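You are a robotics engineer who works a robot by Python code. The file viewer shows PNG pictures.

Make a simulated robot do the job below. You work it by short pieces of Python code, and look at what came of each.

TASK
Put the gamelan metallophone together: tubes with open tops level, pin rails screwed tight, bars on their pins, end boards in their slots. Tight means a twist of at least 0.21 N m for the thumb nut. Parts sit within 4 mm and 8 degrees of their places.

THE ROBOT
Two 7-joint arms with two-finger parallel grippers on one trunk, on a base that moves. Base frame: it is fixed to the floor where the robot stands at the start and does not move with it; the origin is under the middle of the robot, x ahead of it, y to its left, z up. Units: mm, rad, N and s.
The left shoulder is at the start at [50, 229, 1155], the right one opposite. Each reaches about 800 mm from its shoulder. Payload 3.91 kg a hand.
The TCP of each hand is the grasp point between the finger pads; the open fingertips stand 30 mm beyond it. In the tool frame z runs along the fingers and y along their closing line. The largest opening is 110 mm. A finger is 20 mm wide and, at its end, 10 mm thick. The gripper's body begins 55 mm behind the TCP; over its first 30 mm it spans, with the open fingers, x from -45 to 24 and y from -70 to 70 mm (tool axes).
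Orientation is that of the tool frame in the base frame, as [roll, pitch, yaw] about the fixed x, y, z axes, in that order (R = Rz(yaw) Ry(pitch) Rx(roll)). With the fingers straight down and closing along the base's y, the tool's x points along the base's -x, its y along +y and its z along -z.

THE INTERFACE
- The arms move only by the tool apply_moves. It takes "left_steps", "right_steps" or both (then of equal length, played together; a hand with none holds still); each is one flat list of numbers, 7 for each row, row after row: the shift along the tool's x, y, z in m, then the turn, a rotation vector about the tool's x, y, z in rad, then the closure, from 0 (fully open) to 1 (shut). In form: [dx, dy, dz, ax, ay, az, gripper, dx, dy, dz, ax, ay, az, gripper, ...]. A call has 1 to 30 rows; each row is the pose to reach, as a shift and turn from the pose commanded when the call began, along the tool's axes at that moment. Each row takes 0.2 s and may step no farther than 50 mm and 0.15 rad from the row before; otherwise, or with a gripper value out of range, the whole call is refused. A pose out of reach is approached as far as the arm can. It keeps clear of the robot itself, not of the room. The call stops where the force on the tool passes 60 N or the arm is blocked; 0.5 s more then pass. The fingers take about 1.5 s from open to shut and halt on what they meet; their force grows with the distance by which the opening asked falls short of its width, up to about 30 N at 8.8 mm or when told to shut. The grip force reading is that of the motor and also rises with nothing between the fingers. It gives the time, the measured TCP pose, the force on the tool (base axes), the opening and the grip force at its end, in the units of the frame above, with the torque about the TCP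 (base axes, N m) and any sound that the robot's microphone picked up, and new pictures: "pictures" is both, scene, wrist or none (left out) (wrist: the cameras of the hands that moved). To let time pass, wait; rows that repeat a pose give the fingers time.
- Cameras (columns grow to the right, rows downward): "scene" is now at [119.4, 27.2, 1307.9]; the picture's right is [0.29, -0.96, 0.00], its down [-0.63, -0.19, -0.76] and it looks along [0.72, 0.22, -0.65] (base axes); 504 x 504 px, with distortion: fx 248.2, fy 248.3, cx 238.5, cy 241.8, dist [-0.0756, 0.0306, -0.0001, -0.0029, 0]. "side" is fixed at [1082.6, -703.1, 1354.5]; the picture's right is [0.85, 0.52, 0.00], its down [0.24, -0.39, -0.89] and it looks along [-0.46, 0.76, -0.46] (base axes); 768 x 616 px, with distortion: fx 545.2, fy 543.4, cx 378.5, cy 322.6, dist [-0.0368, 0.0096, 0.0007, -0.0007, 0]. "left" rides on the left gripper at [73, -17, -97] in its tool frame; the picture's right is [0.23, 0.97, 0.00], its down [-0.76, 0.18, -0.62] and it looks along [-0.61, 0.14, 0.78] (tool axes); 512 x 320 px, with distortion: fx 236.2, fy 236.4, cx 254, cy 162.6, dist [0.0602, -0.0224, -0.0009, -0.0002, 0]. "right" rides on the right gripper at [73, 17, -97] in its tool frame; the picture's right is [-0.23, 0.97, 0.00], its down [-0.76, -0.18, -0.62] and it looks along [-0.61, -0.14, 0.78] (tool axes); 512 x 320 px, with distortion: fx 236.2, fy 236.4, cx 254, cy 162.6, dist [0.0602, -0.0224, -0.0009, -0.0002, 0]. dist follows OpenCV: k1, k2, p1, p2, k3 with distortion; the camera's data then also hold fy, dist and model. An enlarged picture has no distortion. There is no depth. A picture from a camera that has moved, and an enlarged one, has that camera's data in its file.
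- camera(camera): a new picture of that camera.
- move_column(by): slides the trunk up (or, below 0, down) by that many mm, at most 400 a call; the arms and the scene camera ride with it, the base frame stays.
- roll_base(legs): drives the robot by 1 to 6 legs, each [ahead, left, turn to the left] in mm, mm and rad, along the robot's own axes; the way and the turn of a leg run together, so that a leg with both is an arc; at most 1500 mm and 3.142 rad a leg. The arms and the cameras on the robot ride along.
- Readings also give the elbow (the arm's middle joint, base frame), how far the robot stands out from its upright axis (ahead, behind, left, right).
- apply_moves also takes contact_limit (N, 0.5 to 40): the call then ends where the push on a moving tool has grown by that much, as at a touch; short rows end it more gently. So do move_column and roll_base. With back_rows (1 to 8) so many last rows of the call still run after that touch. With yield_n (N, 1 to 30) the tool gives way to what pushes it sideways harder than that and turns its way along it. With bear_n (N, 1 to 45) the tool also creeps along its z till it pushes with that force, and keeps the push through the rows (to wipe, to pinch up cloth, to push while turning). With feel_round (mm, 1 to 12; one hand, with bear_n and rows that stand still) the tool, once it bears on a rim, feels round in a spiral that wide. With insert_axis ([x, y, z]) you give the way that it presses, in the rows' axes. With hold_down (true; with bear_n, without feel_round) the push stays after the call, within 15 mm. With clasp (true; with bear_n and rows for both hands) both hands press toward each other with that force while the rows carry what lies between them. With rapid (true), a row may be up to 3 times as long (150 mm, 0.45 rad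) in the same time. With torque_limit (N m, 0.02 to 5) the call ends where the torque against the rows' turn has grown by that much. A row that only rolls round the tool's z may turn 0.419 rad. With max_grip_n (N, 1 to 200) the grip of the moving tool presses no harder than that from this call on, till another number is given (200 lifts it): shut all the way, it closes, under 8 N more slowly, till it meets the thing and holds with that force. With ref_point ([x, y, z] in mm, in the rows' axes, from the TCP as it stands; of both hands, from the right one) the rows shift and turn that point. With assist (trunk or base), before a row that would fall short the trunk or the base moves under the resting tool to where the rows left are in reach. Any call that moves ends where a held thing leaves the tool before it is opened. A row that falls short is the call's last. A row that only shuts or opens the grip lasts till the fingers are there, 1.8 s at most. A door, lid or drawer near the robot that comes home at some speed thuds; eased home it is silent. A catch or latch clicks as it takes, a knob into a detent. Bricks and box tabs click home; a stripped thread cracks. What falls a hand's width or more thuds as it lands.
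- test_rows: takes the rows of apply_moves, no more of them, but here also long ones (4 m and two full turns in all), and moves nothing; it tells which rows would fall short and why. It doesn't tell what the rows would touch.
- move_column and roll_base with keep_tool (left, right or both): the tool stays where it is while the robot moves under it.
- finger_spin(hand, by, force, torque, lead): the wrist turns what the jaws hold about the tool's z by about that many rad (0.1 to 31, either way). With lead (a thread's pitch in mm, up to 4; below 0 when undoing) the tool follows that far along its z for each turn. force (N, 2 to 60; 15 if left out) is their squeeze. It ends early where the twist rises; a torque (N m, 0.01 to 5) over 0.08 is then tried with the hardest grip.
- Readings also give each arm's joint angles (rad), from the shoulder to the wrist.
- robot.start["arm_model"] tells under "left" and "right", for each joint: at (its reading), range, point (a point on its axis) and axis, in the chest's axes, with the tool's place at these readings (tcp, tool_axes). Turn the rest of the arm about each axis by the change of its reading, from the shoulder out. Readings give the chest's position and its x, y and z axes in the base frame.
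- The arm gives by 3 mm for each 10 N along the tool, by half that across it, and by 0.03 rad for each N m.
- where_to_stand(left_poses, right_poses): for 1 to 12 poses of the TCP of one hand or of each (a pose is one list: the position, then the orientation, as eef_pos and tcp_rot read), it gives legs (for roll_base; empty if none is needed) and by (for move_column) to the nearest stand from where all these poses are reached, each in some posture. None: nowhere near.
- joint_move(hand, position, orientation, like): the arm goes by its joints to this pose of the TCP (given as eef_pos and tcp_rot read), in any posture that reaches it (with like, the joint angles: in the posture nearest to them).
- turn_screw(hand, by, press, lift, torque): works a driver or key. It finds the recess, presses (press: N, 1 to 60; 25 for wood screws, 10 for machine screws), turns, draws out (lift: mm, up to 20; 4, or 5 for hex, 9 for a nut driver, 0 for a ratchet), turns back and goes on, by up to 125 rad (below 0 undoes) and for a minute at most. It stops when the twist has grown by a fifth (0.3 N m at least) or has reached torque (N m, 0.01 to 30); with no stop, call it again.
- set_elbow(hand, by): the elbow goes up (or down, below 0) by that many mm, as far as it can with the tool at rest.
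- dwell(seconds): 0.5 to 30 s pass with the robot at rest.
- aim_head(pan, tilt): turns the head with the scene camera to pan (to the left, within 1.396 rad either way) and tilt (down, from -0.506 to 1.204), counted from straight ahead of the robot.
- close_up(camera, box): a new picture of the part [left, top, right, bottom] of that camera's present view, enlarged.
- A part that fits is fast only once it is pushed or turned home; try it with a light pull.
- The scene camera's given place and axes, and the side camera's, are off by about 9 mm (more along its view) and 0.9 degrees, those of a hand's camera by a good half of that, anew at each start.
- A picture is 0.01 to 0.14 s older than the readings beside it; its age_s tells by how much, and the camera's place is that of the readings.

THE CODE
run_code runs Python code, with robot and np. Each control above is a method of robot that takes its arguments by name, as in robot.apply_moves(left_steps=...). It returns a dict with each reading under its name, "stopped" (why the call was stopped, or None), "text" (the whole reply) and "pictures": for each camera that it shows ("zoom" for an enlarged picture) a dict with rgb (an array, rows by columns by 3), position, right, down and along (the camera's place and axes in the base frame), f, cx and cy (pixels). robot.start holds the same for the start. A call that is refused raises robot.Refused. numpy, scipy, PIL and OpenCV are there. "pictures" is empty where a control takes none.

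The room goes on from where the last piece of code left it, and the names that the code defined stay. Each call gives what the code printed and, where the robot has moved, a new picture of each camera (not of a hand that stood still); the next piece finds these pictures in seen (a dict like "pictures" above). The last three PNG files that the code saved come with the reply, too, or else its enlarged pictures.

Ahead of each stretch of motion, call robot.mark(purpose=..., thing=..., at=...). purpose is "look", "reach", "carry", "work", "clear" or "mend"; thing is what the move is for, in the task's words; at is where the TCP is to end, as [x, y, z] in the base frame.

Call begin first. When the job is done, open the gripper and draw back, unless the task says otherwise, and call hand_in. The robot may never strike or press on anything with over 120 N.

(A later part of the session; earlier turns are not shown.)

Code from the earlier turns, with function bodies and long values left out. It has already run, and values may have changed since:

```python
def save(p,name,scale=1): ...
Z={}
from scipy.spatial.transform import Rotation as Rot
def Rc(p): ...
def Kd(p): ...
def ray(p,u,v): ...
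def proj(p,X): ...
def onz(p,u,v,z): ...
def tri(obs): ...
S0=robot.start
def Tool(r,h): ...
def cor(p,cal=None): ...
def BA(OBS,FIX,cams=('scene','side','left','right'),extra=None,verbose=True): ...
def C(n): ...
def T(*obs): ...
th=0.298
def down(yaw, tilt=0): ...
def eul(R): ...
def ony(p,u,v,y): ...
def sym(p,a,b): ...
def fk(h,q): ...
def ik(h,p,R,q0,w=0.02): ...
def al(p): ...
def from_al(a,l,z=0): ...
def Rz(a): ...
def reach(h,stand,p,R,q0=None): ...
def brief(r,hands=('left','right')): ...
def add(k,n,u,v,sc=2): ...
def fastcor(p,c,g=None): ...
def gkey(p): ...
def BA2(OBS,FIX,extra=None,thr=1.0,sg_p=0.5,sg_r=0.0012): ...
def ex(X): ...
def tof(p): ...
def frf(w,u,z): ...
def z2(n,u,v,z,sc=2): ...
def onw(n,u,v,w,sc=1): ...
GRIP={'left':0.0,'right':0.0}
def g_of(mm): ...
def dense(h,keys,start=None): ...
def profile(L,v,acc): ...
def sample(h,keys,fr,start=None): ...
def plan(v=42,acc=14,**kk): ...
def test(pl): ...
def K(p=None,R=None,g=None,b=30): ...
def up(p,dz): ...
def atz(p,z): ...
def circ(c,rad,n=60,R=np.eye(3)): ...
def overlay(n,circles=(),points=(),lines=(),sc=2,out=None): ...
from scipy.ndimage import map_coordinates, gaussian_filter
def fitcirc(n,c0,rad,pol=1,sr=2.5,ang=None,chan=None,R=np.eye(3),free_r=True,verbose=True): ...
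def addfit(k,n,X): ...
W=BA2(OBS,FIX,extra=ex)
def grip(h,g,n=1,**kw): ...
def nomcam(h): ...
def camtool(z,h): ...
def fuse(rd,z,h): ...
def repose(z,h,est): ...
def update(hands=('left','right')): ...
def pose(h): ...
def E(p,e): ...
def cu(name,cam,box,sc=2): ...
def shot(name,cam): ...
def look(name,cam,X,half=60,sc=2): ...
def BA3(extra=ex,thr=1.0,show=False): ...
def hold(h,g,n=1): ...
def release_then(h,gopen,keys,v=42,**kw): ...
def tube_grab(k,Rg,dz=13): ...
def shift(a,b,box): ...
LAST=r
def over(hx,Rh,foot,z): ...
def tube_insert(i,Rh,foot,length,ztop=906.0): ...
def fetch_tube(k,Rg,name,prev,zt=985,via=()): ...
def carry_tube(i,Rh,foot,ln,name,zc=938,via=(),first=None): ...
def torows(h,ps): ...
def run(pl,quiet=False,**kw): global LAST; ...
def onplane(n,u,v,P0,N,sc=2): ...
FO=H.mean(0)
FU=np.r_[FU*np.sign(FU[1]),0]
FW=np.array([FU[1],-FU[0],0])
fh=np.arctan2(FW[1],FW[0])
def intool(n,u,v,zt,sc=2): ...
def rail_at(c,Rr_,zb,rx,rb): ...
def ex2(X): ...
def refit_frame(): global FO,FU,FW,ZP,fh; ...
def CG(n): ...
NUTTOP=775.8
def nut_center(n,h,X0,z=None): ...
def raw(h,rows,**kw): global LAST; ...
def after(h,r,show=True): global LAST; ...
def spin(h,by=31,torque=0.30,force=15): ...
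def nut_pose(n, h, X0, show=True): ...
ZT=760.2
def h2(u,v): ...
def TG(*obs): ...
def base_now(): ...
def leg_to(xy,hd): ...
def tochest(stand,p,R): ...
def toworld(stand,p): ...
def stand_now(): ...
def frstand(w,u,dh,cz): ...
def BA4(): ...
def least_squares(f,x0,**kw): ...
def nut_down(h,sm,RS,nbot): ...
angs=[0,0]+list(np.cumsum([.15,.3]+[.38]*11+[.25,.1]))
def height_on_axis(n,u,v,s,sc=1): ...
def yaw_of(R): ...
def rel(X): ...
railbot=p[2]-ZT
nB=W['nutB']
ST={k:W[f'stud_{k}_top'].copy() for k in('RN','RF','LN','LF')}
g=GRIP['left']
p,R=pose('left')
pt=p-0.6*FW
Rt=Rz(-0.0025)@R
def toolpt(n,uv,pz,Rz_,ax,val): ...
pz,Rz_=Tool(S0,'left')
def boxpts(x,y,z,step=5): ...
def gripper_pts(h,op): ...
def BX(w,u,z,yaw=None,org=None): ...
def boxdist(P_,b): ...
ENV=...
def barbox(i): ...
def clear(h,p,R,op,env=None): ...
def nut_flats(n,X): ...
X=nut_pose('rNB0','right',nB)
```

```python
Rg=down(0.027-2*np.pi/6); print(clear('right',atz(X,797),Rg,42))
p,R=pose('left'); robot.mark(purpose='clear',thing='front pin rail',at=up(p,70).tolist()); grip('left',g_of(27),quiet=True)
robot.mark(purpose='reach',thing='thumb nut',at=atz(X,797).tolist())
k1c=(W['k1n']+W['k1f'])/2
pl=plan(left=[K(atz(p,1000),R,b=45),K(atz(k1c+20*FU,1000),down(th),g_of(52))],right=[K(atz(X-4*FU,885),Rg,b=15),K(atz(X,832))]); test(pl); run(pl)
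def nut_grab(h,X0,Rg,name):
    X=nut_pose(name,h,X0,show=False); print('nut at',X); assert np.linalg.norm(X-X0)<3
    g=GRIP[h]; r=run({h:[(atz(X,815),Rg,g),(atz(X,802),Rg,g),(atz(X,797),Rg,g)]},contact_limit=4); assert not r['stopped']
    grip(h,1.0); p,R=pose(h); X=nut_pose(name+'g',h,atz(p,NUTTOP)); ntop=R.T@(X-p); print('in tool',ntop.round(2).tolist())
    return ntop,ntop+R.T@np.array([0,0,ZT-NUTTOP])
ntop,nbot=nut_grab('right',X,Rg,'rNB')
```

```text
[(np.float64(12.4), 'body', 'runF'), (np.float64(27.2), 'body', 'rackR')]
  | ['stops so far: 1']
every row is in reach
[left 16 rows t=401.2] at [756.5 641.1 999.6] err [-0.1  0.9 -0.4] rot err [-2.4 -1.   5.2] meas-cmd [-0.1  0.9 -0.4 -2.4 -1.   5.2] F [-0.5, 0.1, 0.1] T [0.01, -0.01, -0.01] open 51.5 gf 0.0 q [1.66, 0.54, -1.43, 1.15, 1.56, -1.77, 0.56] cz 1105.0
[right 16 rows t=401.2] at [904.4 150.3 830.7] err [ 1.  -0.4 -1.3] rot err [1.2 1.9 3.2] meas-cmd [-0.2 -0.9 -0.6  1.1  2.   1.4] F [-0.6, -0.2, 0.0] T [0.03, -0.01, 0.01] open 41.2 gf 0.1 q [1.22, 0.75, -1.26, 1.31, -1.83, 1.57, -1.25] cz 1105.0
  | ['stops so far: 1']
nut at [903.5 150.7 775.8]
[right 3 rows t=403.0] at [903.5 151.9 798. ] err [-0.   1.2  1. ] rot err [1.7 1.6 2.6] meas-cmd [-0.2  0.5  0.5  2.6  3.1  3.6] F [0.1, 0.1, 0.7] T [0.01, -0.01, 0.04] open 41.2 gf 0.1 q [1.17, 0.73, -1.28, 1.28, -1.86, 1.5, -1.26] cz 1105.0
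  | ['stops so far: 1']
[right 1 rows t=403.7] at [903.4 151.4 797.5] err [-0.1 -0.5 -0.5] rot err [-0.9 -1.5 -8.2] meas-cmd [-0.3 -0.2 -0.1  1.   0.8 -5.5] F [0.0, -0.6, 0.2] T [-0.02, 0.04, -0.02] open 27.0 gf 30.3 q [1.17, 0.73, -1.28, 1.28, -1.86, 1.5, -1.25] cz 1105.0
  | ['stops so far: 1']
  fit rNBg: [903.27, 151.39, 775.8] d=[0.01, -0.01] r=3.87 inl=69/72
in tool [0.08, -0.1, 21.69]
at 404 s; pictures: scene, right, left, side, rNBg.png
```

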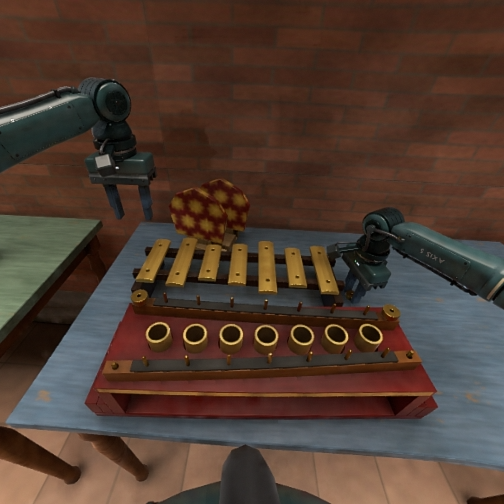

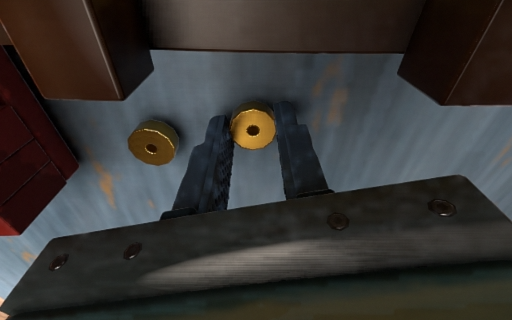

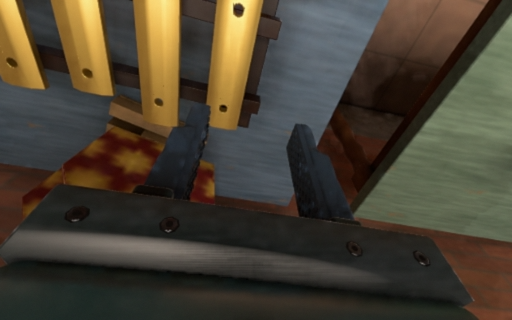

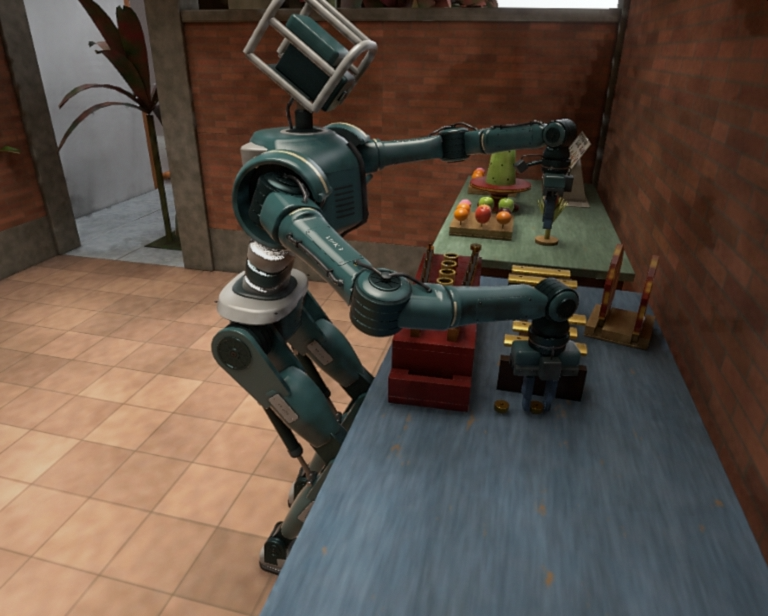

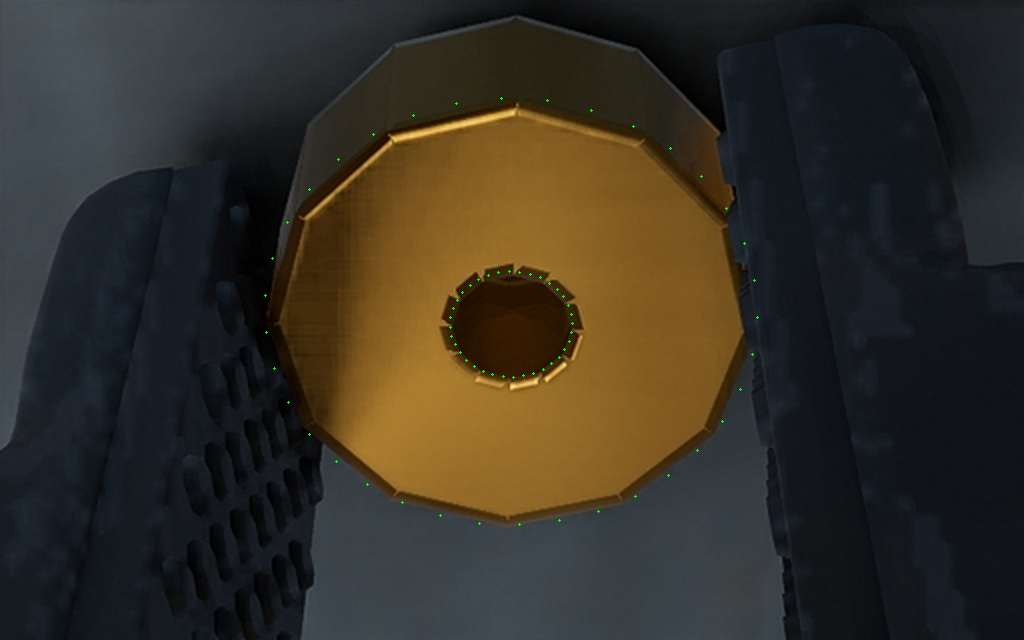

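```python
XA=nut_pose('rNA0','right',W['nutA'],show=False); flA=nut_flats('rNA0',XA); print(XA-W['nutA'],flA)
p,R=pose('right'); s=ST['RN']; RS=down(fh+0.55)
robot.mark(purpose='carry',thing='thumb nut',at=over(s,RS,nbot,910).tolist())
pl=plan(right=[K(atz(p-5*FU,990),down(yaw_of(R)+0.35),b=55),K(over(s,RS,nbot,960),RS,b=12),K(over(s,RS,nbot,947))]); test(pl); run(pl)
p,R=pose('right'); look('rS5','right',[s,p+R@ntop],half=40); overlay('rS5',points=[s,p+R@ntop],circles=[(s,2)])
```

```text
[-0.6 -0.1  0. ] (np.float64(0.08140622329728656), np.float64(0.18252567185293575))
every row is in reach
[right 20 rows t=408.3] at [675.7 105.  984.8] err [1.  0.6 0.5] rot err [ 1.4  1.5 -1.1] meas-cmd [ 1.   0.6  0.5  1.4  1.5 -1.2] F [0.2, 0.2, -0.9] T [0.0, -0.01, 0.01] open 27.0 gf 30.7 q [1.48, 1.21, -1.18, 2.33, -1.38, 1.81, -2.55] cz 1102.8
  | ['stops so far: 1']
at 408 s; pictures: scene, right, side, rS5.png
```

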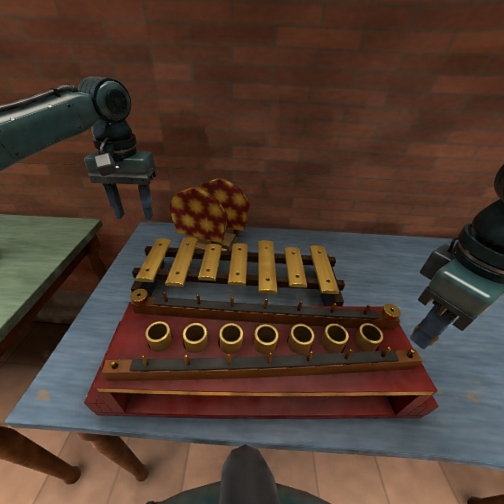

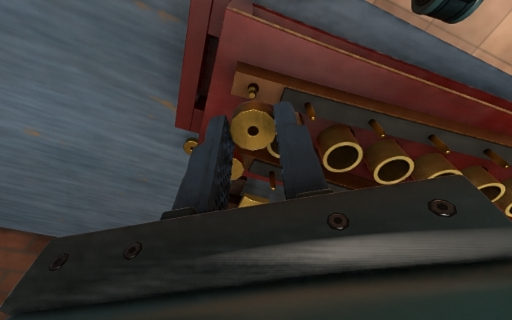

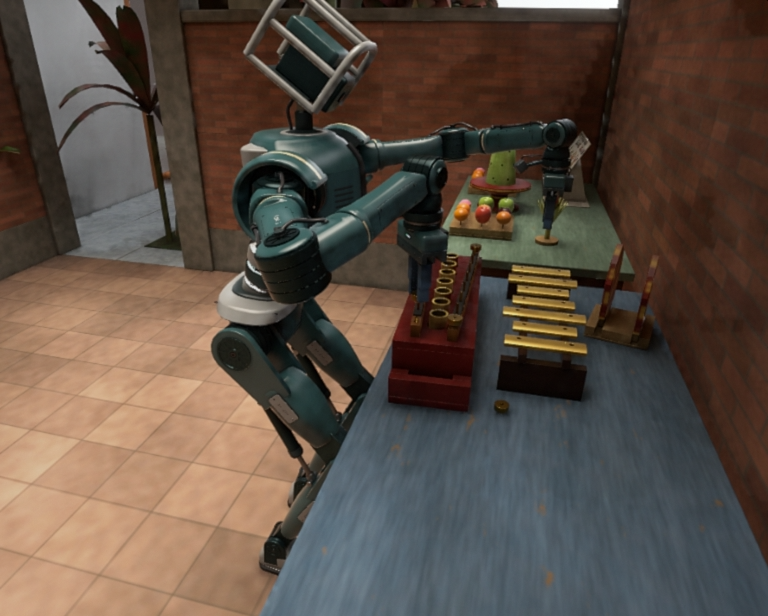

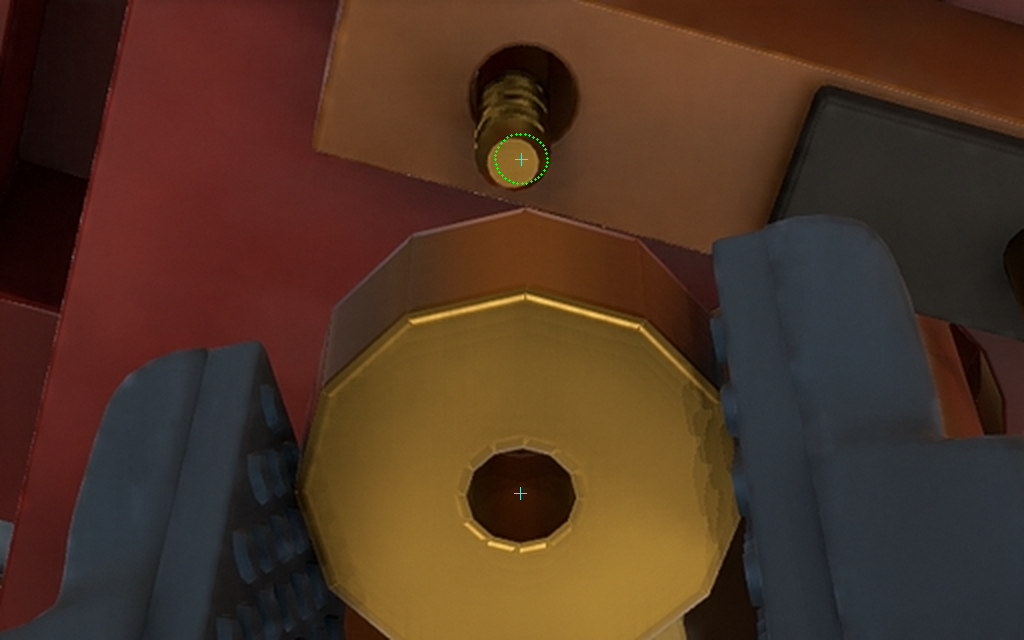

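```python
sm=z2('rS5',513,162,s[2]); print(sm-s); add('stud_RN_top','rS5',513,162)
cref=z2('rS5',314,150,904.4)
zb=nut_down('right',sm,RS,nbot)
p,R=pose('right'); look('rS6','right',[atz(s,903),p+R@ntop],half=50); overlay('rS6',points=[s,p+R@ntop,cref]); cu('sS8','side',[392,295,442,345],1)
if zb<912.5:
    robot.mark(purpose='work',thing='thumb nut',at=atz(s,942).tolist())
    r=raw('right',[[0,0,0,0,0,a,1.0] for a in angs],bear_n=4); p,R=pose('right'); print('nut bottom',p+R@nbot)
```

```text
[ 0.6 -0.3  0. ]
[right 15 rows t=412.0] at [674.  103.8 948.5] err [-1.4 -0.3  4.7] rot err [-0.4  2.1 -3.4] meas-cmd [-0.6  0.1 -0.   0.6  3.2 -4.3] F [-0.9, 0.2, 0.7] T [-0.05, 0.01, -0.02] open 27.0 gf 30.5 q [1.4, 1.24, -1.25, 2.37, -1.49, 1.72, -2.57] cz 1105.0
  | ['stops so far: 1', "stopped in row 14 (right hand): the force on the tool changed by as much as was asked; the commanded pose now lies on the row's line, as far along as the tool got"]
nut bottom [674.  103.7 911.2] stud [675.4 104.  915.2]
[right t=416.0] at [674.6 104.5 947.3] tilt [ 1.9 -2.9] F [0.8, -3.0, 3.7] T [0.0, -0.04, 0.04] open 27.0 gf 30.0 q [1.31, 1.23, -1.15, 2.37, -1.52, 1.76, 2.42] cz 1105.1
  | ['stops so far: 1']
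nut bottom [674.8 104.4 910. ]
at 416 s; pictures: scene, right, side, rS6.png, sS8.png
```

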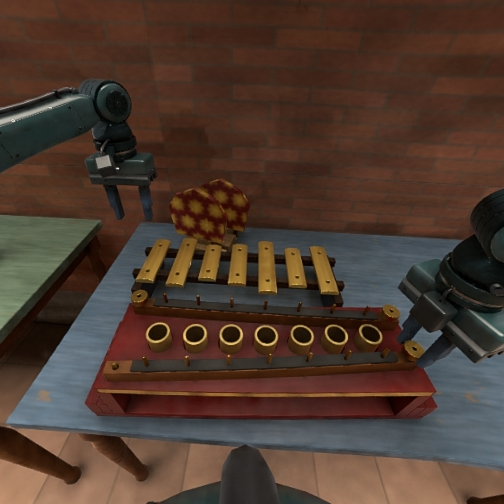

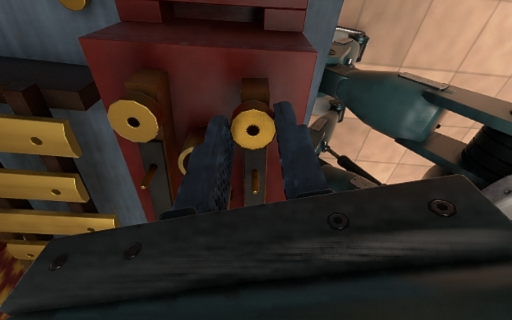

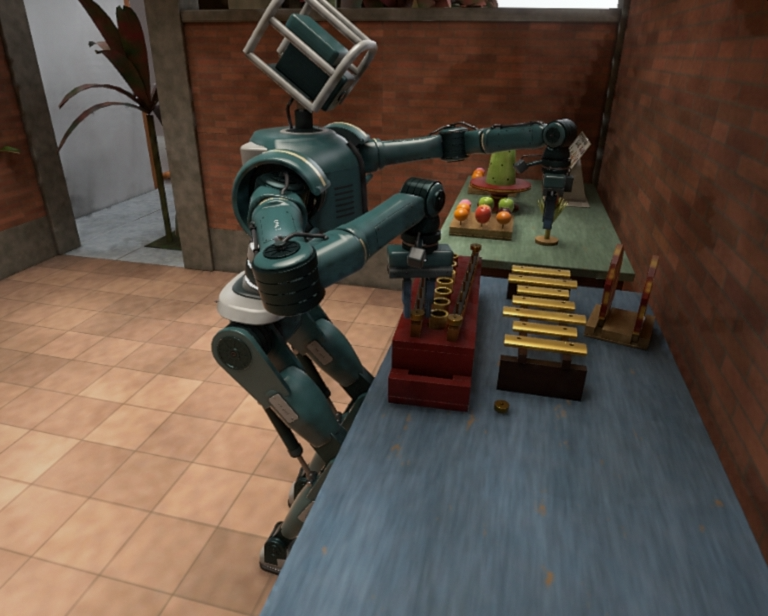

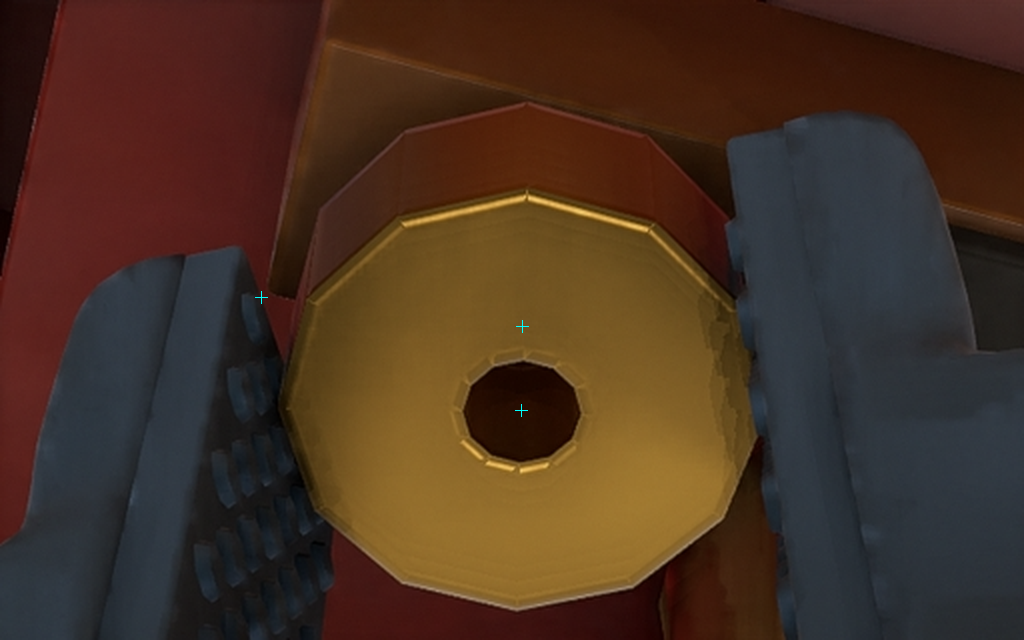

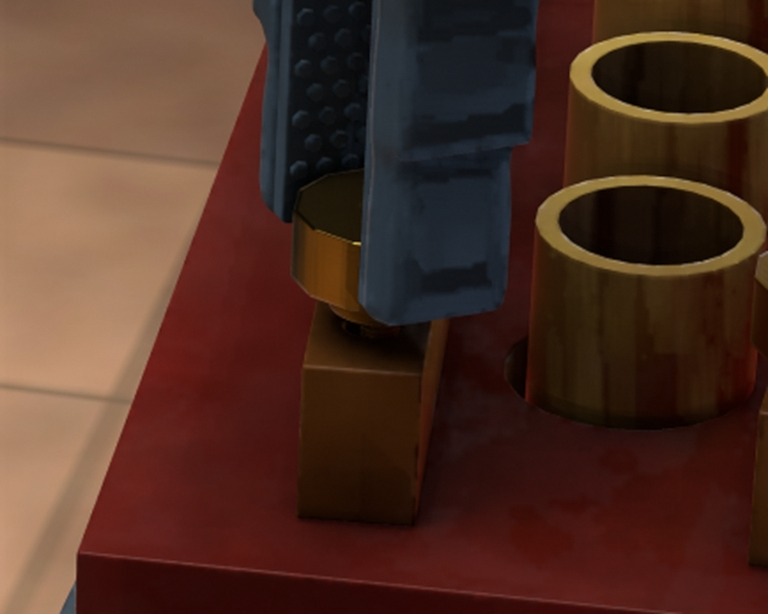

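```python
def spin_tight(h,name):
    for i in range(2):
        r=spin(h)
        if 'rose to the torque' in r['text']: return True
        p,R=pose(h); X=nut_pose(name,h,atz(p,921.3),show=False); e=R.T@(X-p); print('nut in tool',e)
        if abs(e[0])>1.2 or abs(e[1])>1.2 or not 18.5<e[2]<23: return False
    return False
print(spin_tight('right','rS7'))
cu('sS9','side',[392,295,442,345],1)
```

```text
[right t=480.2] at [673.9 105.  945.3] tilt [-9.3  2. ] F [0.3, 0.4, -0.6] T [0.01, -0.01, -0.03] open 42.7 gf 0.0 q [0.92, 1.12, -0.72, 2.36, -1.58, 1.93, 2.6] cz 1105.1
  | ['stops so far: 1', 'fingers rolled: 19.024', 'strokes: 7']
nut in tool [-0.5 -0.3 24. ]
False
at 480 s; pictures: scene, right, side, sS9.png
```

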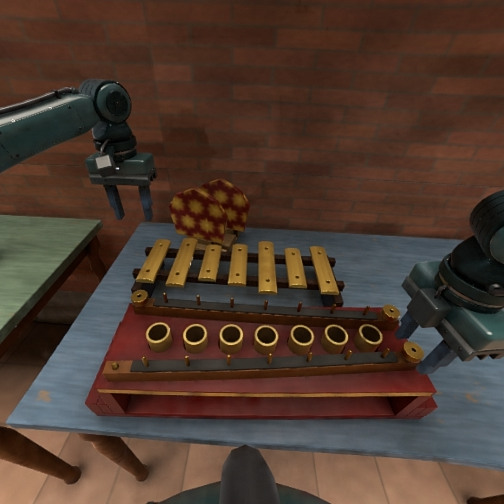

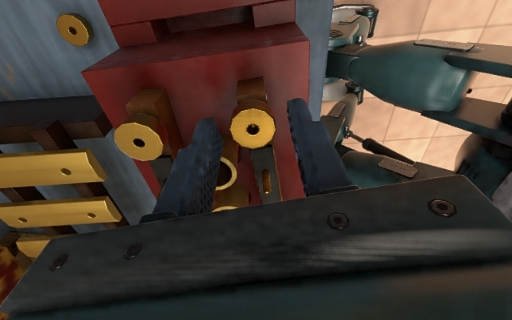

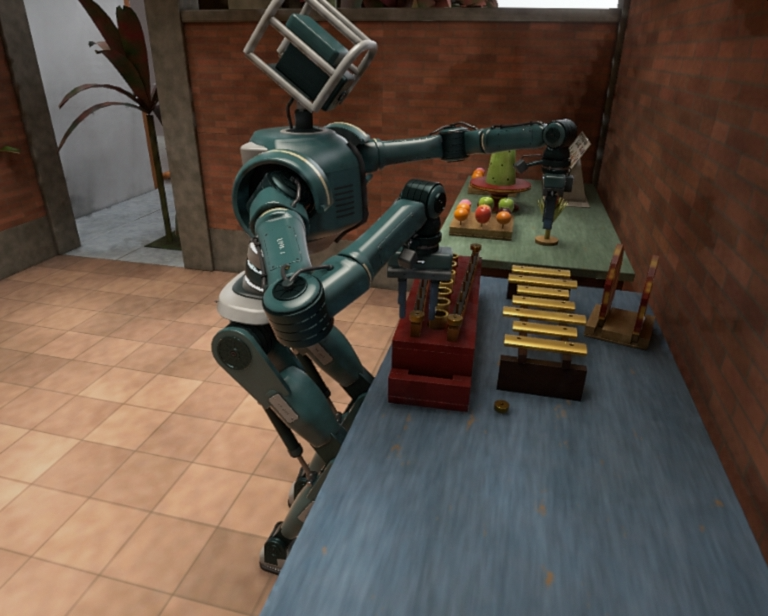

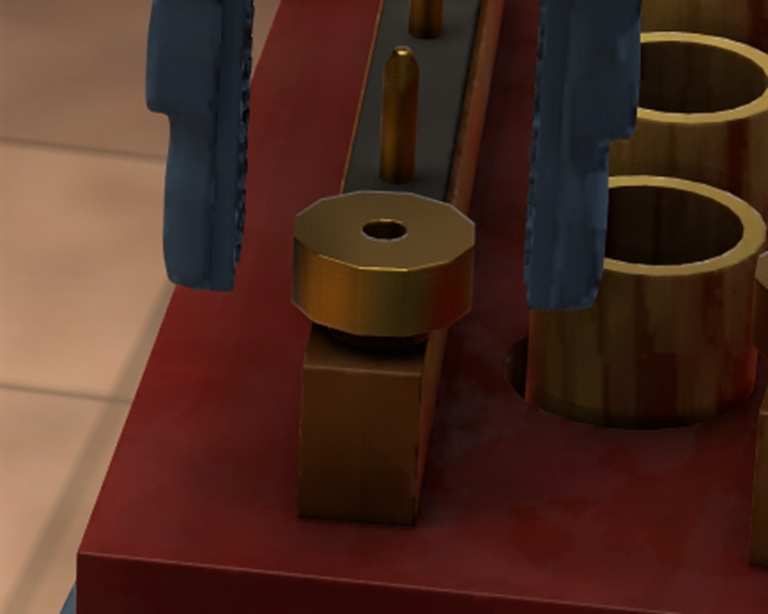

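```python
print('RN nut top',height_on_axis('sS9',384,229,s))
p,R=pose('right')
run({'right':[(p+R@[-0.3,-0.2,3.0],Rot.from_rotvec(0.5*Rot.from_matrix(down(yaw_of(R))@R.T).as_rotvec()).as_matrix()@R,GRIP['right'])]})
r=spin('right'); cu('sS9b','side',[392,295,442,345],1)
```

```text
RN nut top (np.float64(921.7848753402204), np.float64(0.21361224395537548))
[right 1 rows t=480.7] at [674.  104.9 942.6] err [ 0.1 -0.5  0.3] rot err [0.7 5.4 0.7] meas-cmd [ 0.1 -0.5  0.3  0.7  5.4  0.7] F [-0.5, 0.1, 0.0] T [-0.03, 0.01, 0.02] open 42.7 gf 0.1 q [0.91, 1.12, -0.72, 2.36, -1.59, 1.93, 2.59] cz 1105.1
  | ['stops so far: 1']
[right t=544.8] at [673.5 106.1 940.6] tilt [-2.5  5.9] F [-0.2, 0.9, 0.6] T [0.01, 0.0, 0.01] open 42.7 gf 0.0 q [0.86, 1.1, -0.67, 2.37, -1.61, 1.95, 2.59] cz 1105.1
  | ['stops so far: 1', 'fingers rolled: 15.708', 'strokes: 6']
at 545 s; pictures: scene, right, side, sS9b.png
```

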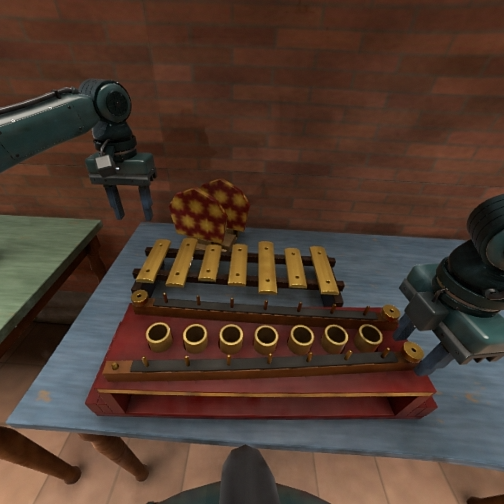

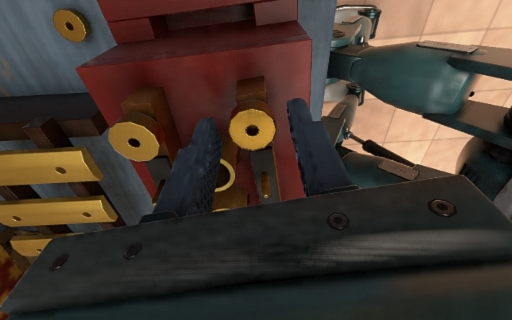

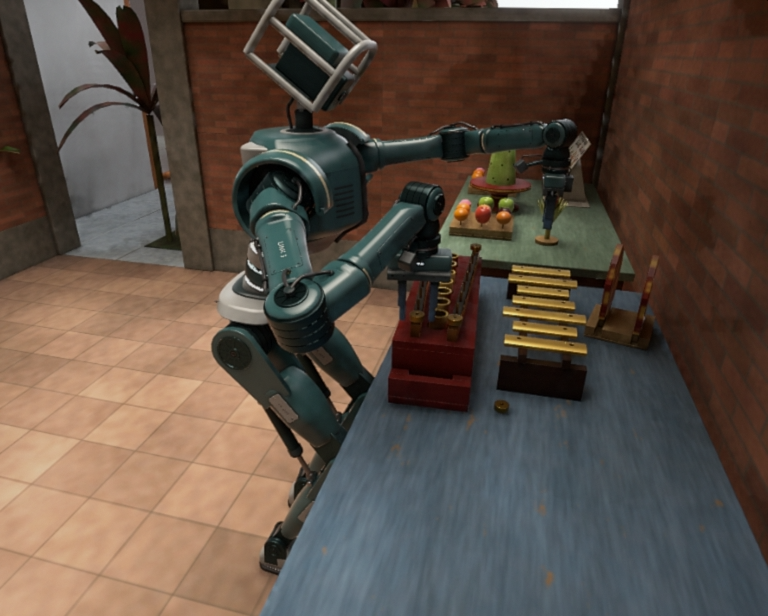

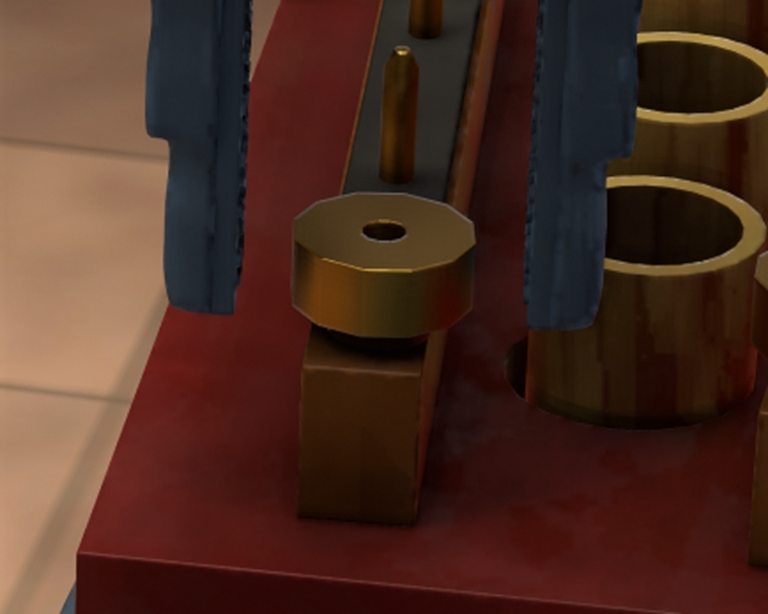

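```python
print(LAST['text'])
p,R=pose('right'); X=nut_pose('rS8','right',atz(p,921.4)); fl0=nut_flats('rS8',X); print(R.T@(X-p),fl0,yaw_of(R),(yaw_of(R)-fl0[0])%(np.pi/6))
```

```text
time_s: 544.8
left_eef_pos: [756.5, 640.9, 999.6]
left_tcp_rot: [-3.14, 0.001, -2.839]
left_ft_force: [-0.2, 0.9, 0.0]
left_mean force: [0.28, 0.05, -0.23]
left_torque: [0.03, 0.01, -0.02]
left_opening: 51.5
left_gripper_force: 0.1
left_joint angles: [1.658, 0.543, -1.44, 1.152, 1.569, -1.759, 0.564]
left_elbow: [467.7, 700.9, 1134.4]
right_eef_pos: [673.5, 106.1, 940.0]
right_tcp_rot: [-3.142, 0.005, -1.111]
right_ft_force: [-0.2, 0.9, 0.6]
right_mean force: [0.07, 0.0, -0.2]
right_torque: [0.01, 0.0, 0.01]
right_opening: 42.7
right_gripper_force: 0.0
right_joint angles: [0.862, 1.1, -0.67, 2.368, -1.609, 1.95, 2.587]
right_elbow: [627.7, -170.2, 1019.1]
trunk travel left (down, up): [-326.0, 177.0]
robot x, y, heading: [289.1, 235.4, 0.35]
stands out: [624.0, 295.0, 438.0, 570.0]
chest position: [290.1, 238.2, 1105.1]
chest axes: [[0.9385, 0.3453, 0.0], [-0.3453, 0.9385, 0.0], [0.0, 0.0, 1.0]]
head pan, tilt: [0.0, 0.661]
stops so far: 1
fingers rolled: 15.708
strokes: 6
  fit rS8: [674.28, 104.88, 921.4] d=[-0.0, 0.01] r=3.91 inl=69/72
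[ 1.6 -0.1 19.2] (np.float64(0.5163432318890386), np.float64(0.19920383227276295)) 2.0299565288571144 0.46641574577147815
at 545 s; pictures: rS8.png
```

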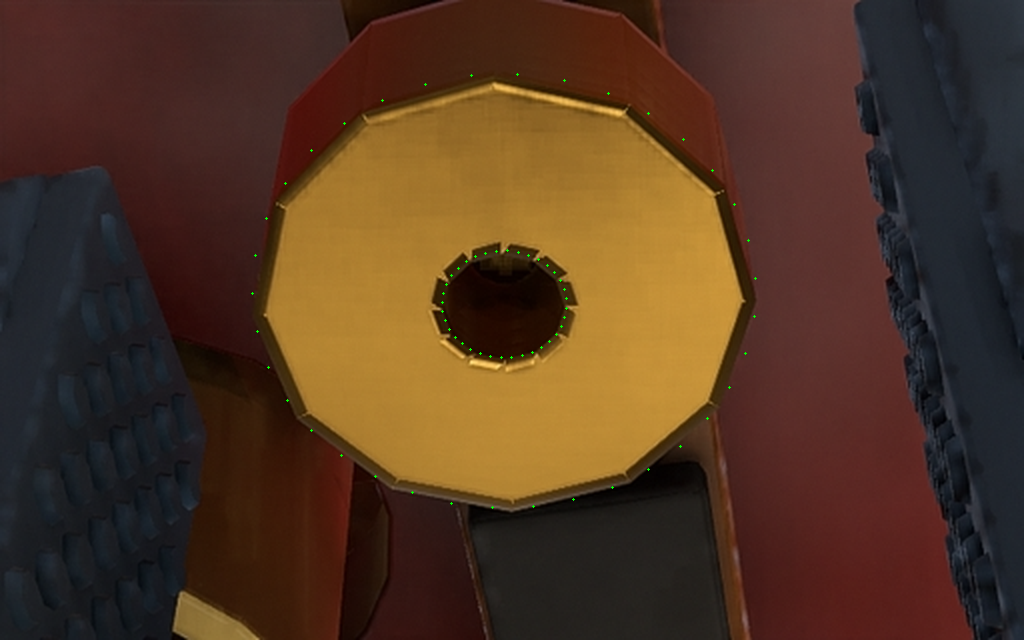

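```python
y0=yaw_of(R)+np.pi/2+(np.pi/6-0.4664); Rf=down(y0); tg=atz(X,941.0)
pl=plan(right=[K(tg,Rf,g_of(38))]); run(pl)
grip('right',1.0)
p,R=pose('right'); X=nut_pose('rS9','right',atz(p,921.4),show=False); fl1=nut_flats('rS9',X); print(R.T@(X-p),fl1,yaw_of(R))
r=raw('right',[[0,0,0,0,0,0.03*(i+1),1.0] for i in range(14)],torque_limit=0.28)
p,R=pose('right'); X=nut_pose('rS10','right',atz(p,921.4)); fl2=nut_flats('rS10',X); print(R.T@(X-p),fl2,yaw_of(R)); print(r['text'])
```

```text
[right 16 rows t=548.5] at [673.5 104.1 940.6] err [-0.7 -0.8 -0.4] rot err [-1.1  1.3 -4.7] meas-cmd [-0.7 -0.8 -0.4 -1.1  1.3 -4.7] F [0.4, 0.4, 0.4] T [0.0, -0.04, 0.01] open 38.0 gf 0.0 q [1.04, 1.18, -0.88, 2.37, -1.57, 1.84, 0.96] cz 1105.9
  | ['stops so far: 1']
[right 1 rows t=549.3] at [673.6 103.9 940.5] err [ 0.1 -0.2 -0.1] rot err [-0.3 -0.1 -0.3] meas-cmd [-0.6 -0.9 -0.4 -1.3  1.1 -4.8] F [-0.3, -1.4, -0.7] T [-0.06, 0.02, -0.07] open 27.1 gf 29.8 q [1.04, 1.18, -0.89, 2.37, -1.57, 1.84, 0.96] cz 1105.9
  | ['stops so far: 1']
[ 0.8 -0.2 19.1] (np.float64(0.08784200838517084), np.float64(0.06406609792958508)) -2.6302499163180864
[right t=553.1] at [674.3 104.5 940.7] tilt [ 0.8 -1.7] F [-0.3, -0.9, 0.2] T [0.14, -0.05, -0.21] open 25.4 gf 30.0 q [1.04, 1.18, -0.88, 2.37, -1.58, 1.85, 1.36] cz 1105.9
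  | ['stops so far: 1', 'stopped in row 14 (right hand): the torque grew by the amount asked; the commanded pose is now the measured one']
  fit rS10: [674.67, 104.64, 921.4] d=[0.0, 0.0] r=3.90 inl=68/72
[ 0.4 -0.2 19.3] (np.float64(0.03968705392927524), np.float64(0.18464695836306158)) -3.027728238979917
time_s: 553.1
left_eef_pos: [756.5, 640.9, 999.6]
left_tcp_rot: [-3.14, 0.001, -2.839]
left_ft_force: [-0.1, 0.8, 0.7]
left_torque: [-0.01, -0.05, 0.01]
left_opening: 51.5
left_gripper_force: 0.1
left_joint angles: [1.656, 0.543, -1.442, 1.154, 1.569, -1.758, 0.564]
left_elbow: [465.8, 698.1, 1130.4]
right_eef_pos: [674.5, 103.9, 939.8]
right_tcp_rot: [3.14, -0.001, 0.115]
right_ft_force: [-0.3, -0.9, 0.2]
right_torque: [0.14, -0.05, -0.21]
right_opening: 25.4
right_gripper_force: 30.0
right_joint angles: [1.037, 1.176, -0.88, 2.37, -1.576, 1.847, 1.363]
right_elbow: [627.5, -176.8, 1051.1]
right joints allow a turn about the tool's z of: [1.571, -4.363]
trunk travel left (down, up): [-327.0, 176.0]
robot x, y, heading: [289.0, 235.4, 0.35]
stands out: [624.0, 295.0, 438.0, 577.0]
chest position: [290.1, 237.5, 1105.9]
chest axes: [[0.9385, 0.3452, 0.0], [-0.3452, 0.9385, -0.0001], [0.0, 0.0001, 1.0]]
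head pan, tilt: [0.0, 0.661]
stops so far: 1
stopped in row 14 (right hand): the torque grew by the amount asked; the commanded pose is now the measured one
at 553 s; pictures: scene, right, side, rS10.png
```

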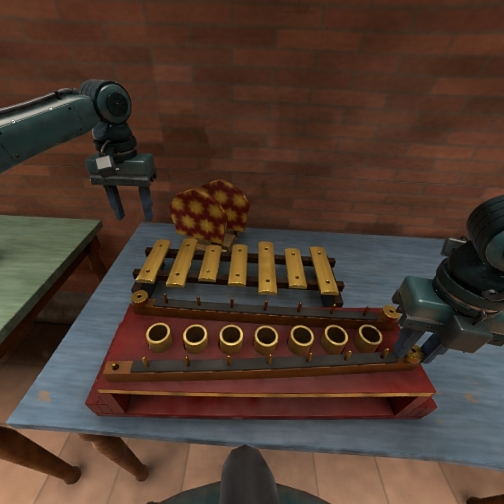

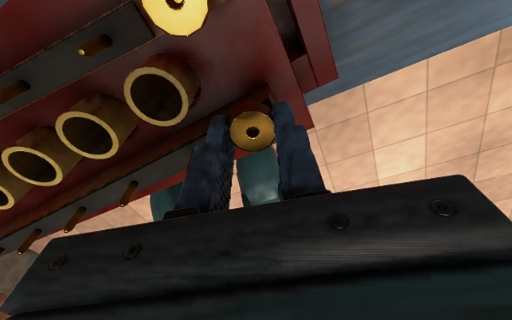

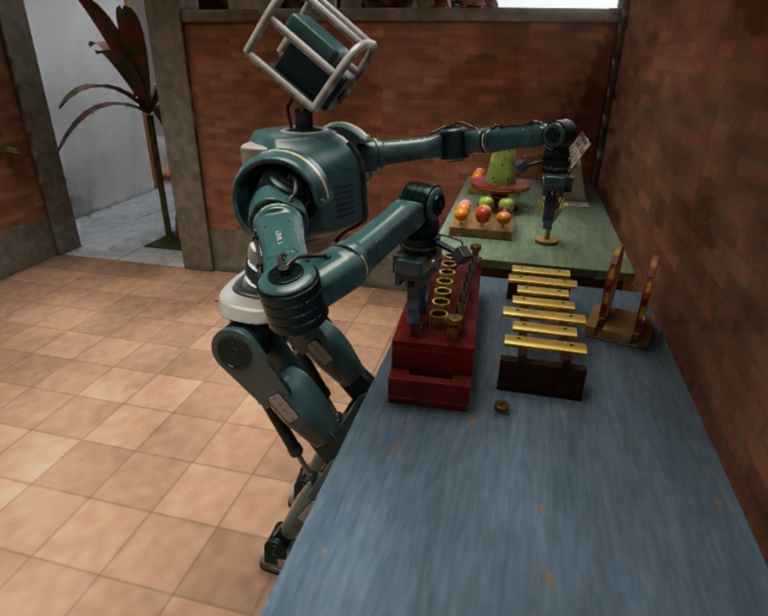

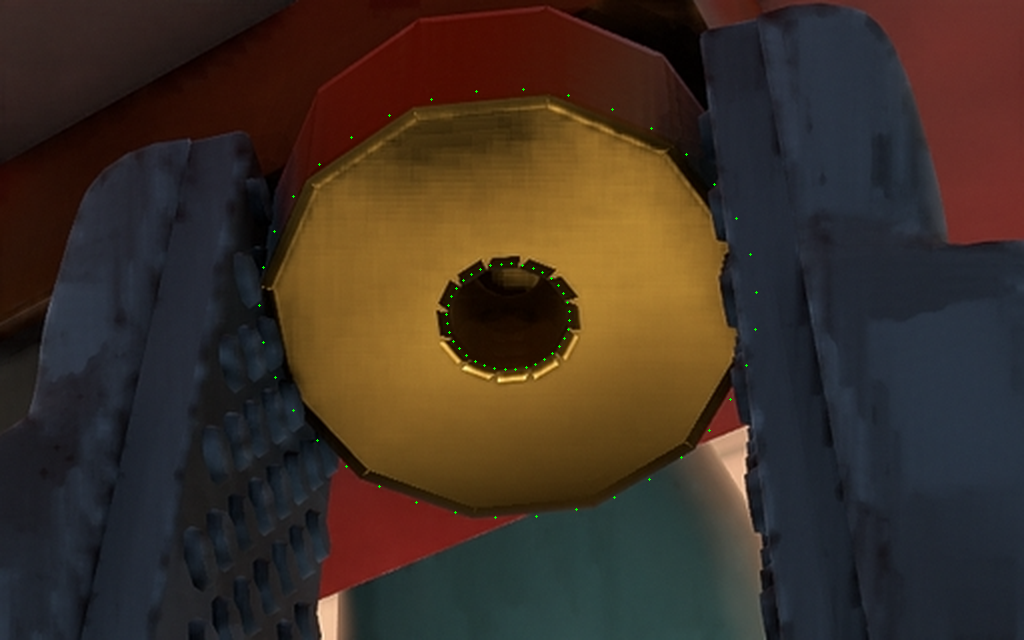

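```python
def flats_from(n,vs,z):
    V=np.array([z2(n,u,v,z)[:2] for u,v in vs]); so=least_squares(lambda x:np.linalg.norm(V-x[:2],axis=1)-x[2],[*V.mean(0),14]); a=np.arctan2(V[:,1]-so.x[1],V[:,0]-so.x[0]); return round((np.angle(np.exp(12j*a).mean())/12+np.pi/12)%(np.pi/6),3),so.x.round(2).tolist()
print(flats_from('rS8',[(494,81),(627,105),(724,190),(754,299),(718,404),(629,479),(514,511),(394,486),(300,418),(256,315),(277,205),(363,114)],920.8))
print(flats_from('rS10',[(415,108),(549,96),(672,146),(312,182),(265,289),(363,477),(477,517),(592,505),(696,449)],920.8))
overlay('rS9',circles=[(X,13.9)])
r=robot.dwell(seconds=0.5); LAST=r; print(r['right_torque'],r['right_mean force'])
```

```text
(np.float64(0.002), [674.13, 105.42, 13.89])
(np.float64(0.514), [674.11, 104.53, 13.89])
[0.23, 0.04, -0.13] [0.15, 0.38, 0.71]
at 554 s; pictures: scene, side, rS9.png
```

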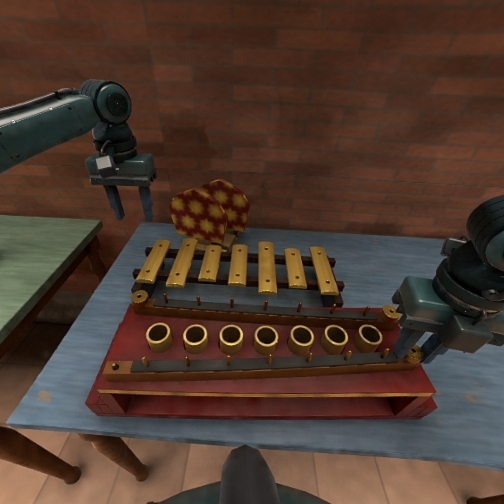

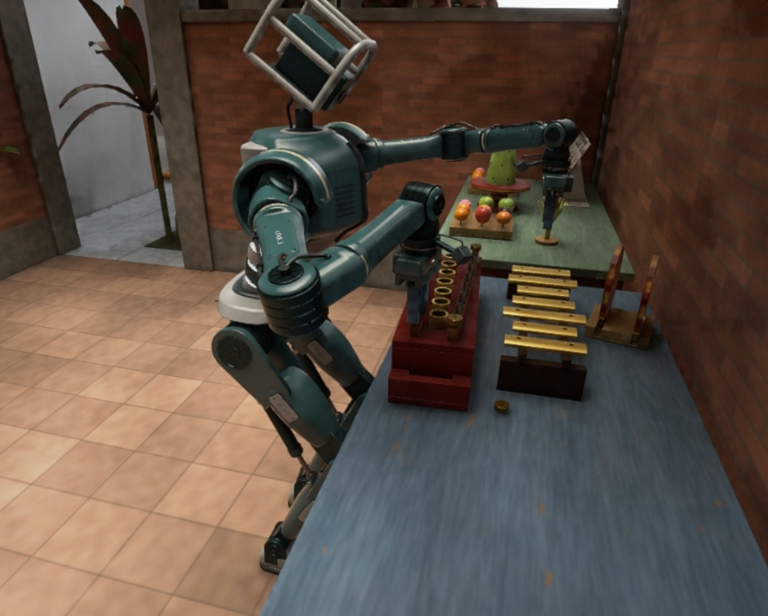

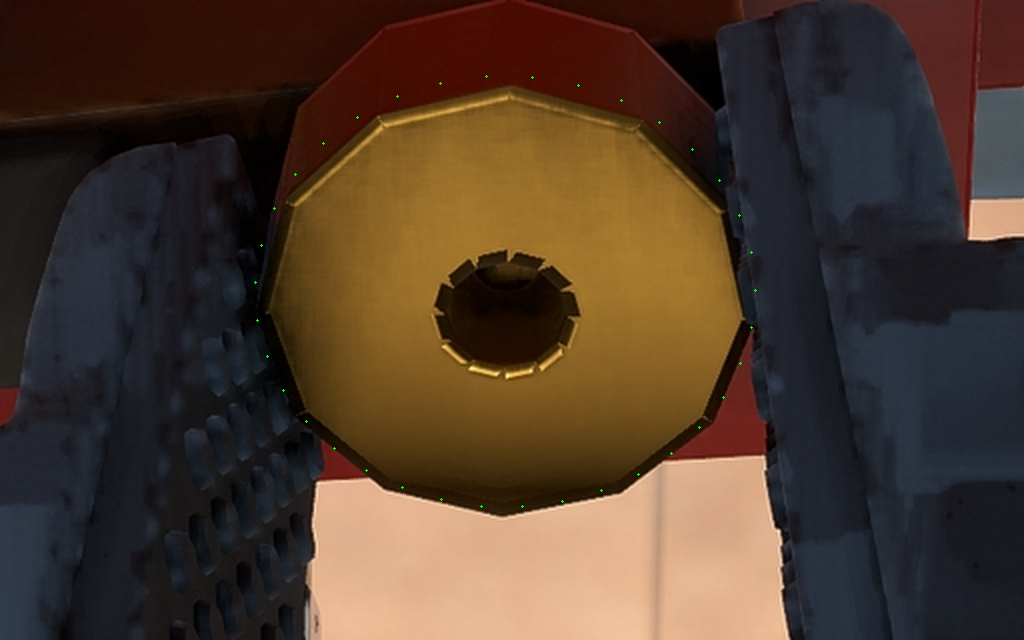

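```python
def twist_up(h,first=0.03,step=0.015,goal=0.28,n=10):
    out=[]
    for i in range(n):
        a=first if i==0 else step
        r=robot.apply_moves(**{h+'_steps':[0,0,0,0,0,a/2,1.0,0,0,0,0,0,a,1.0]}); out.append((r[h+'_torque'],r[h+'_opening']))
        print(r['time_s'],r[h+'_torque'],r[h+'_opening'],r[h+'_joint angles'][6],r['stopped'],[l for l in r['text'].split('\n') if 'sound' in l or 'crack' in l])
        if r[h+'_torque'][2]>=goal: break
    after(h,r); return out
twist_up('right')
p,R=pose('right'); X=nut_pose('rS11','right',atz(p,921.4))
```

```text
554.3 [-0.01, 0.0, 0.39] 25.4 1.372 None []
[right t=554.3] at [674.1 104.9 940.2] tilt [ 2.  -1.1] F [-0.5, 0.3, 1.1] T [-0.01, 0.0, 0.39] open 25.4 gf 29.6 q [1.04, 1.18, -0.88, 2.37, -1.58, 1.85, 1.37] cz 1105.9
  | ['stops so far: 1']
  fit rS11: [674.85, 105.06, 921.4] d=[-0.0, -0.0] r=3.89 inl=67/72
at 554 s; pictures: scene, side, rS11.png
```

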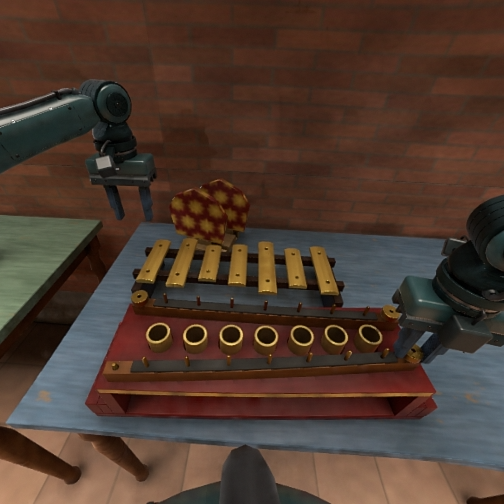

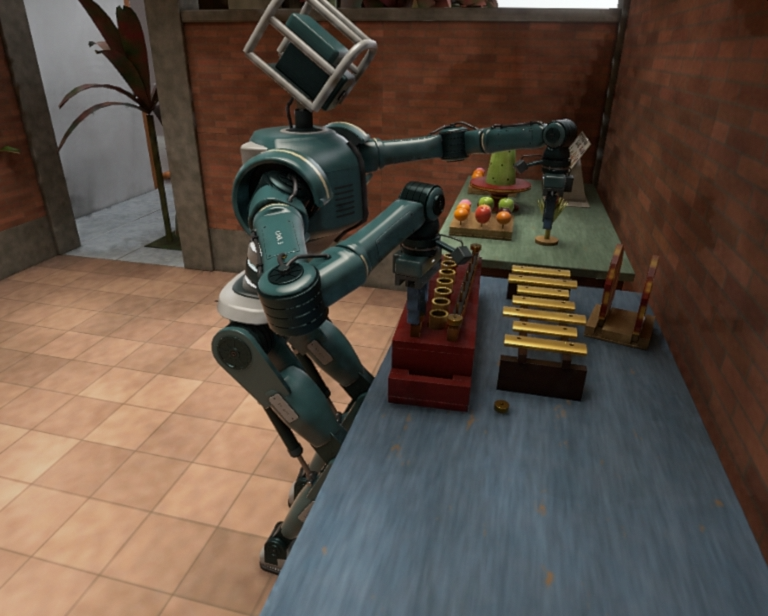

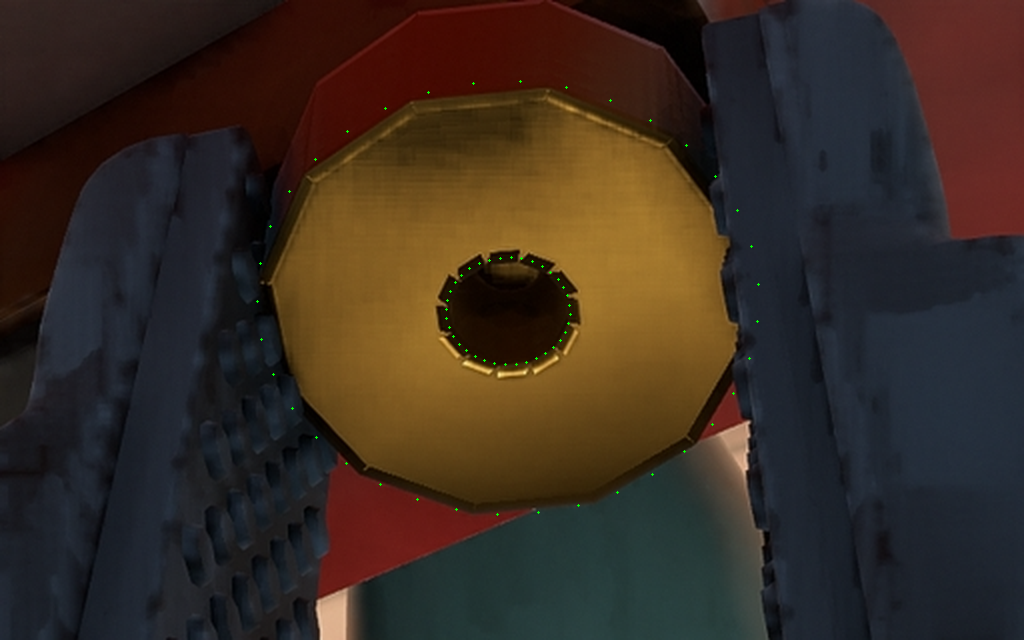

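```python
ENV['nutRN']=BX((-49,-21),(-226,-198),(904,922)); nA=W['nutA']
for y in(-2.4,-2.55,-2.7,-2.85,-3.0,-3.15): print(y,clear('right',atz(nA,797),down(y),42))
Rg=down(-2.7); p,R=pose('right')
robot.mark(purpose='clear',thing='thumb nut',at=up(p,45).tolist()); grip('right',g_of(42),quiet=True)
robot.mark(purpose='reach',thing='thumb nut',at=atz(nA,797).tolist())
pl=plan(right=[K(atz(p,985),R,b=25),K(atz(nA-6*FU,975),Rg,b=45),K(atz(nA,838))])
print(min(clear('right',q,Rq,42)[0] for q,Rq,_ in pl['right'][2:])); test(pl)
```

```text
-2.4 [(np.float64(15.3), 'body', 'frame'), (np.float64(16.5), 'body', 'rackR')]
-2.55 [(np.float64(14.1), 'bump', 'frame'), (np.float64(14.9), 'body', 'runN')]
-2.7 [(np.float64(7.0), 'body', 'runN'), (np.float64(13.4), 'bump', 'frame')]
-2.85 [(np.float64(6.5), 'body', 'runN'), (np.float64(15.4), 'bump', 'frame')]
-3.0 [(np.float64(8.7), 'body', 'runN'), (np.float64(15.9), 'bump', 'frame')]
-3.15 [(np.float64(9.4), 'body', 'runN'), (np.float64(15.1), 'bump', 'frame')]
  | ['stops so far: 1']
(np.float64(22.8), 'bump', 'frame')
every row is in reach
at 555 s; pictures: scene, right, side
```

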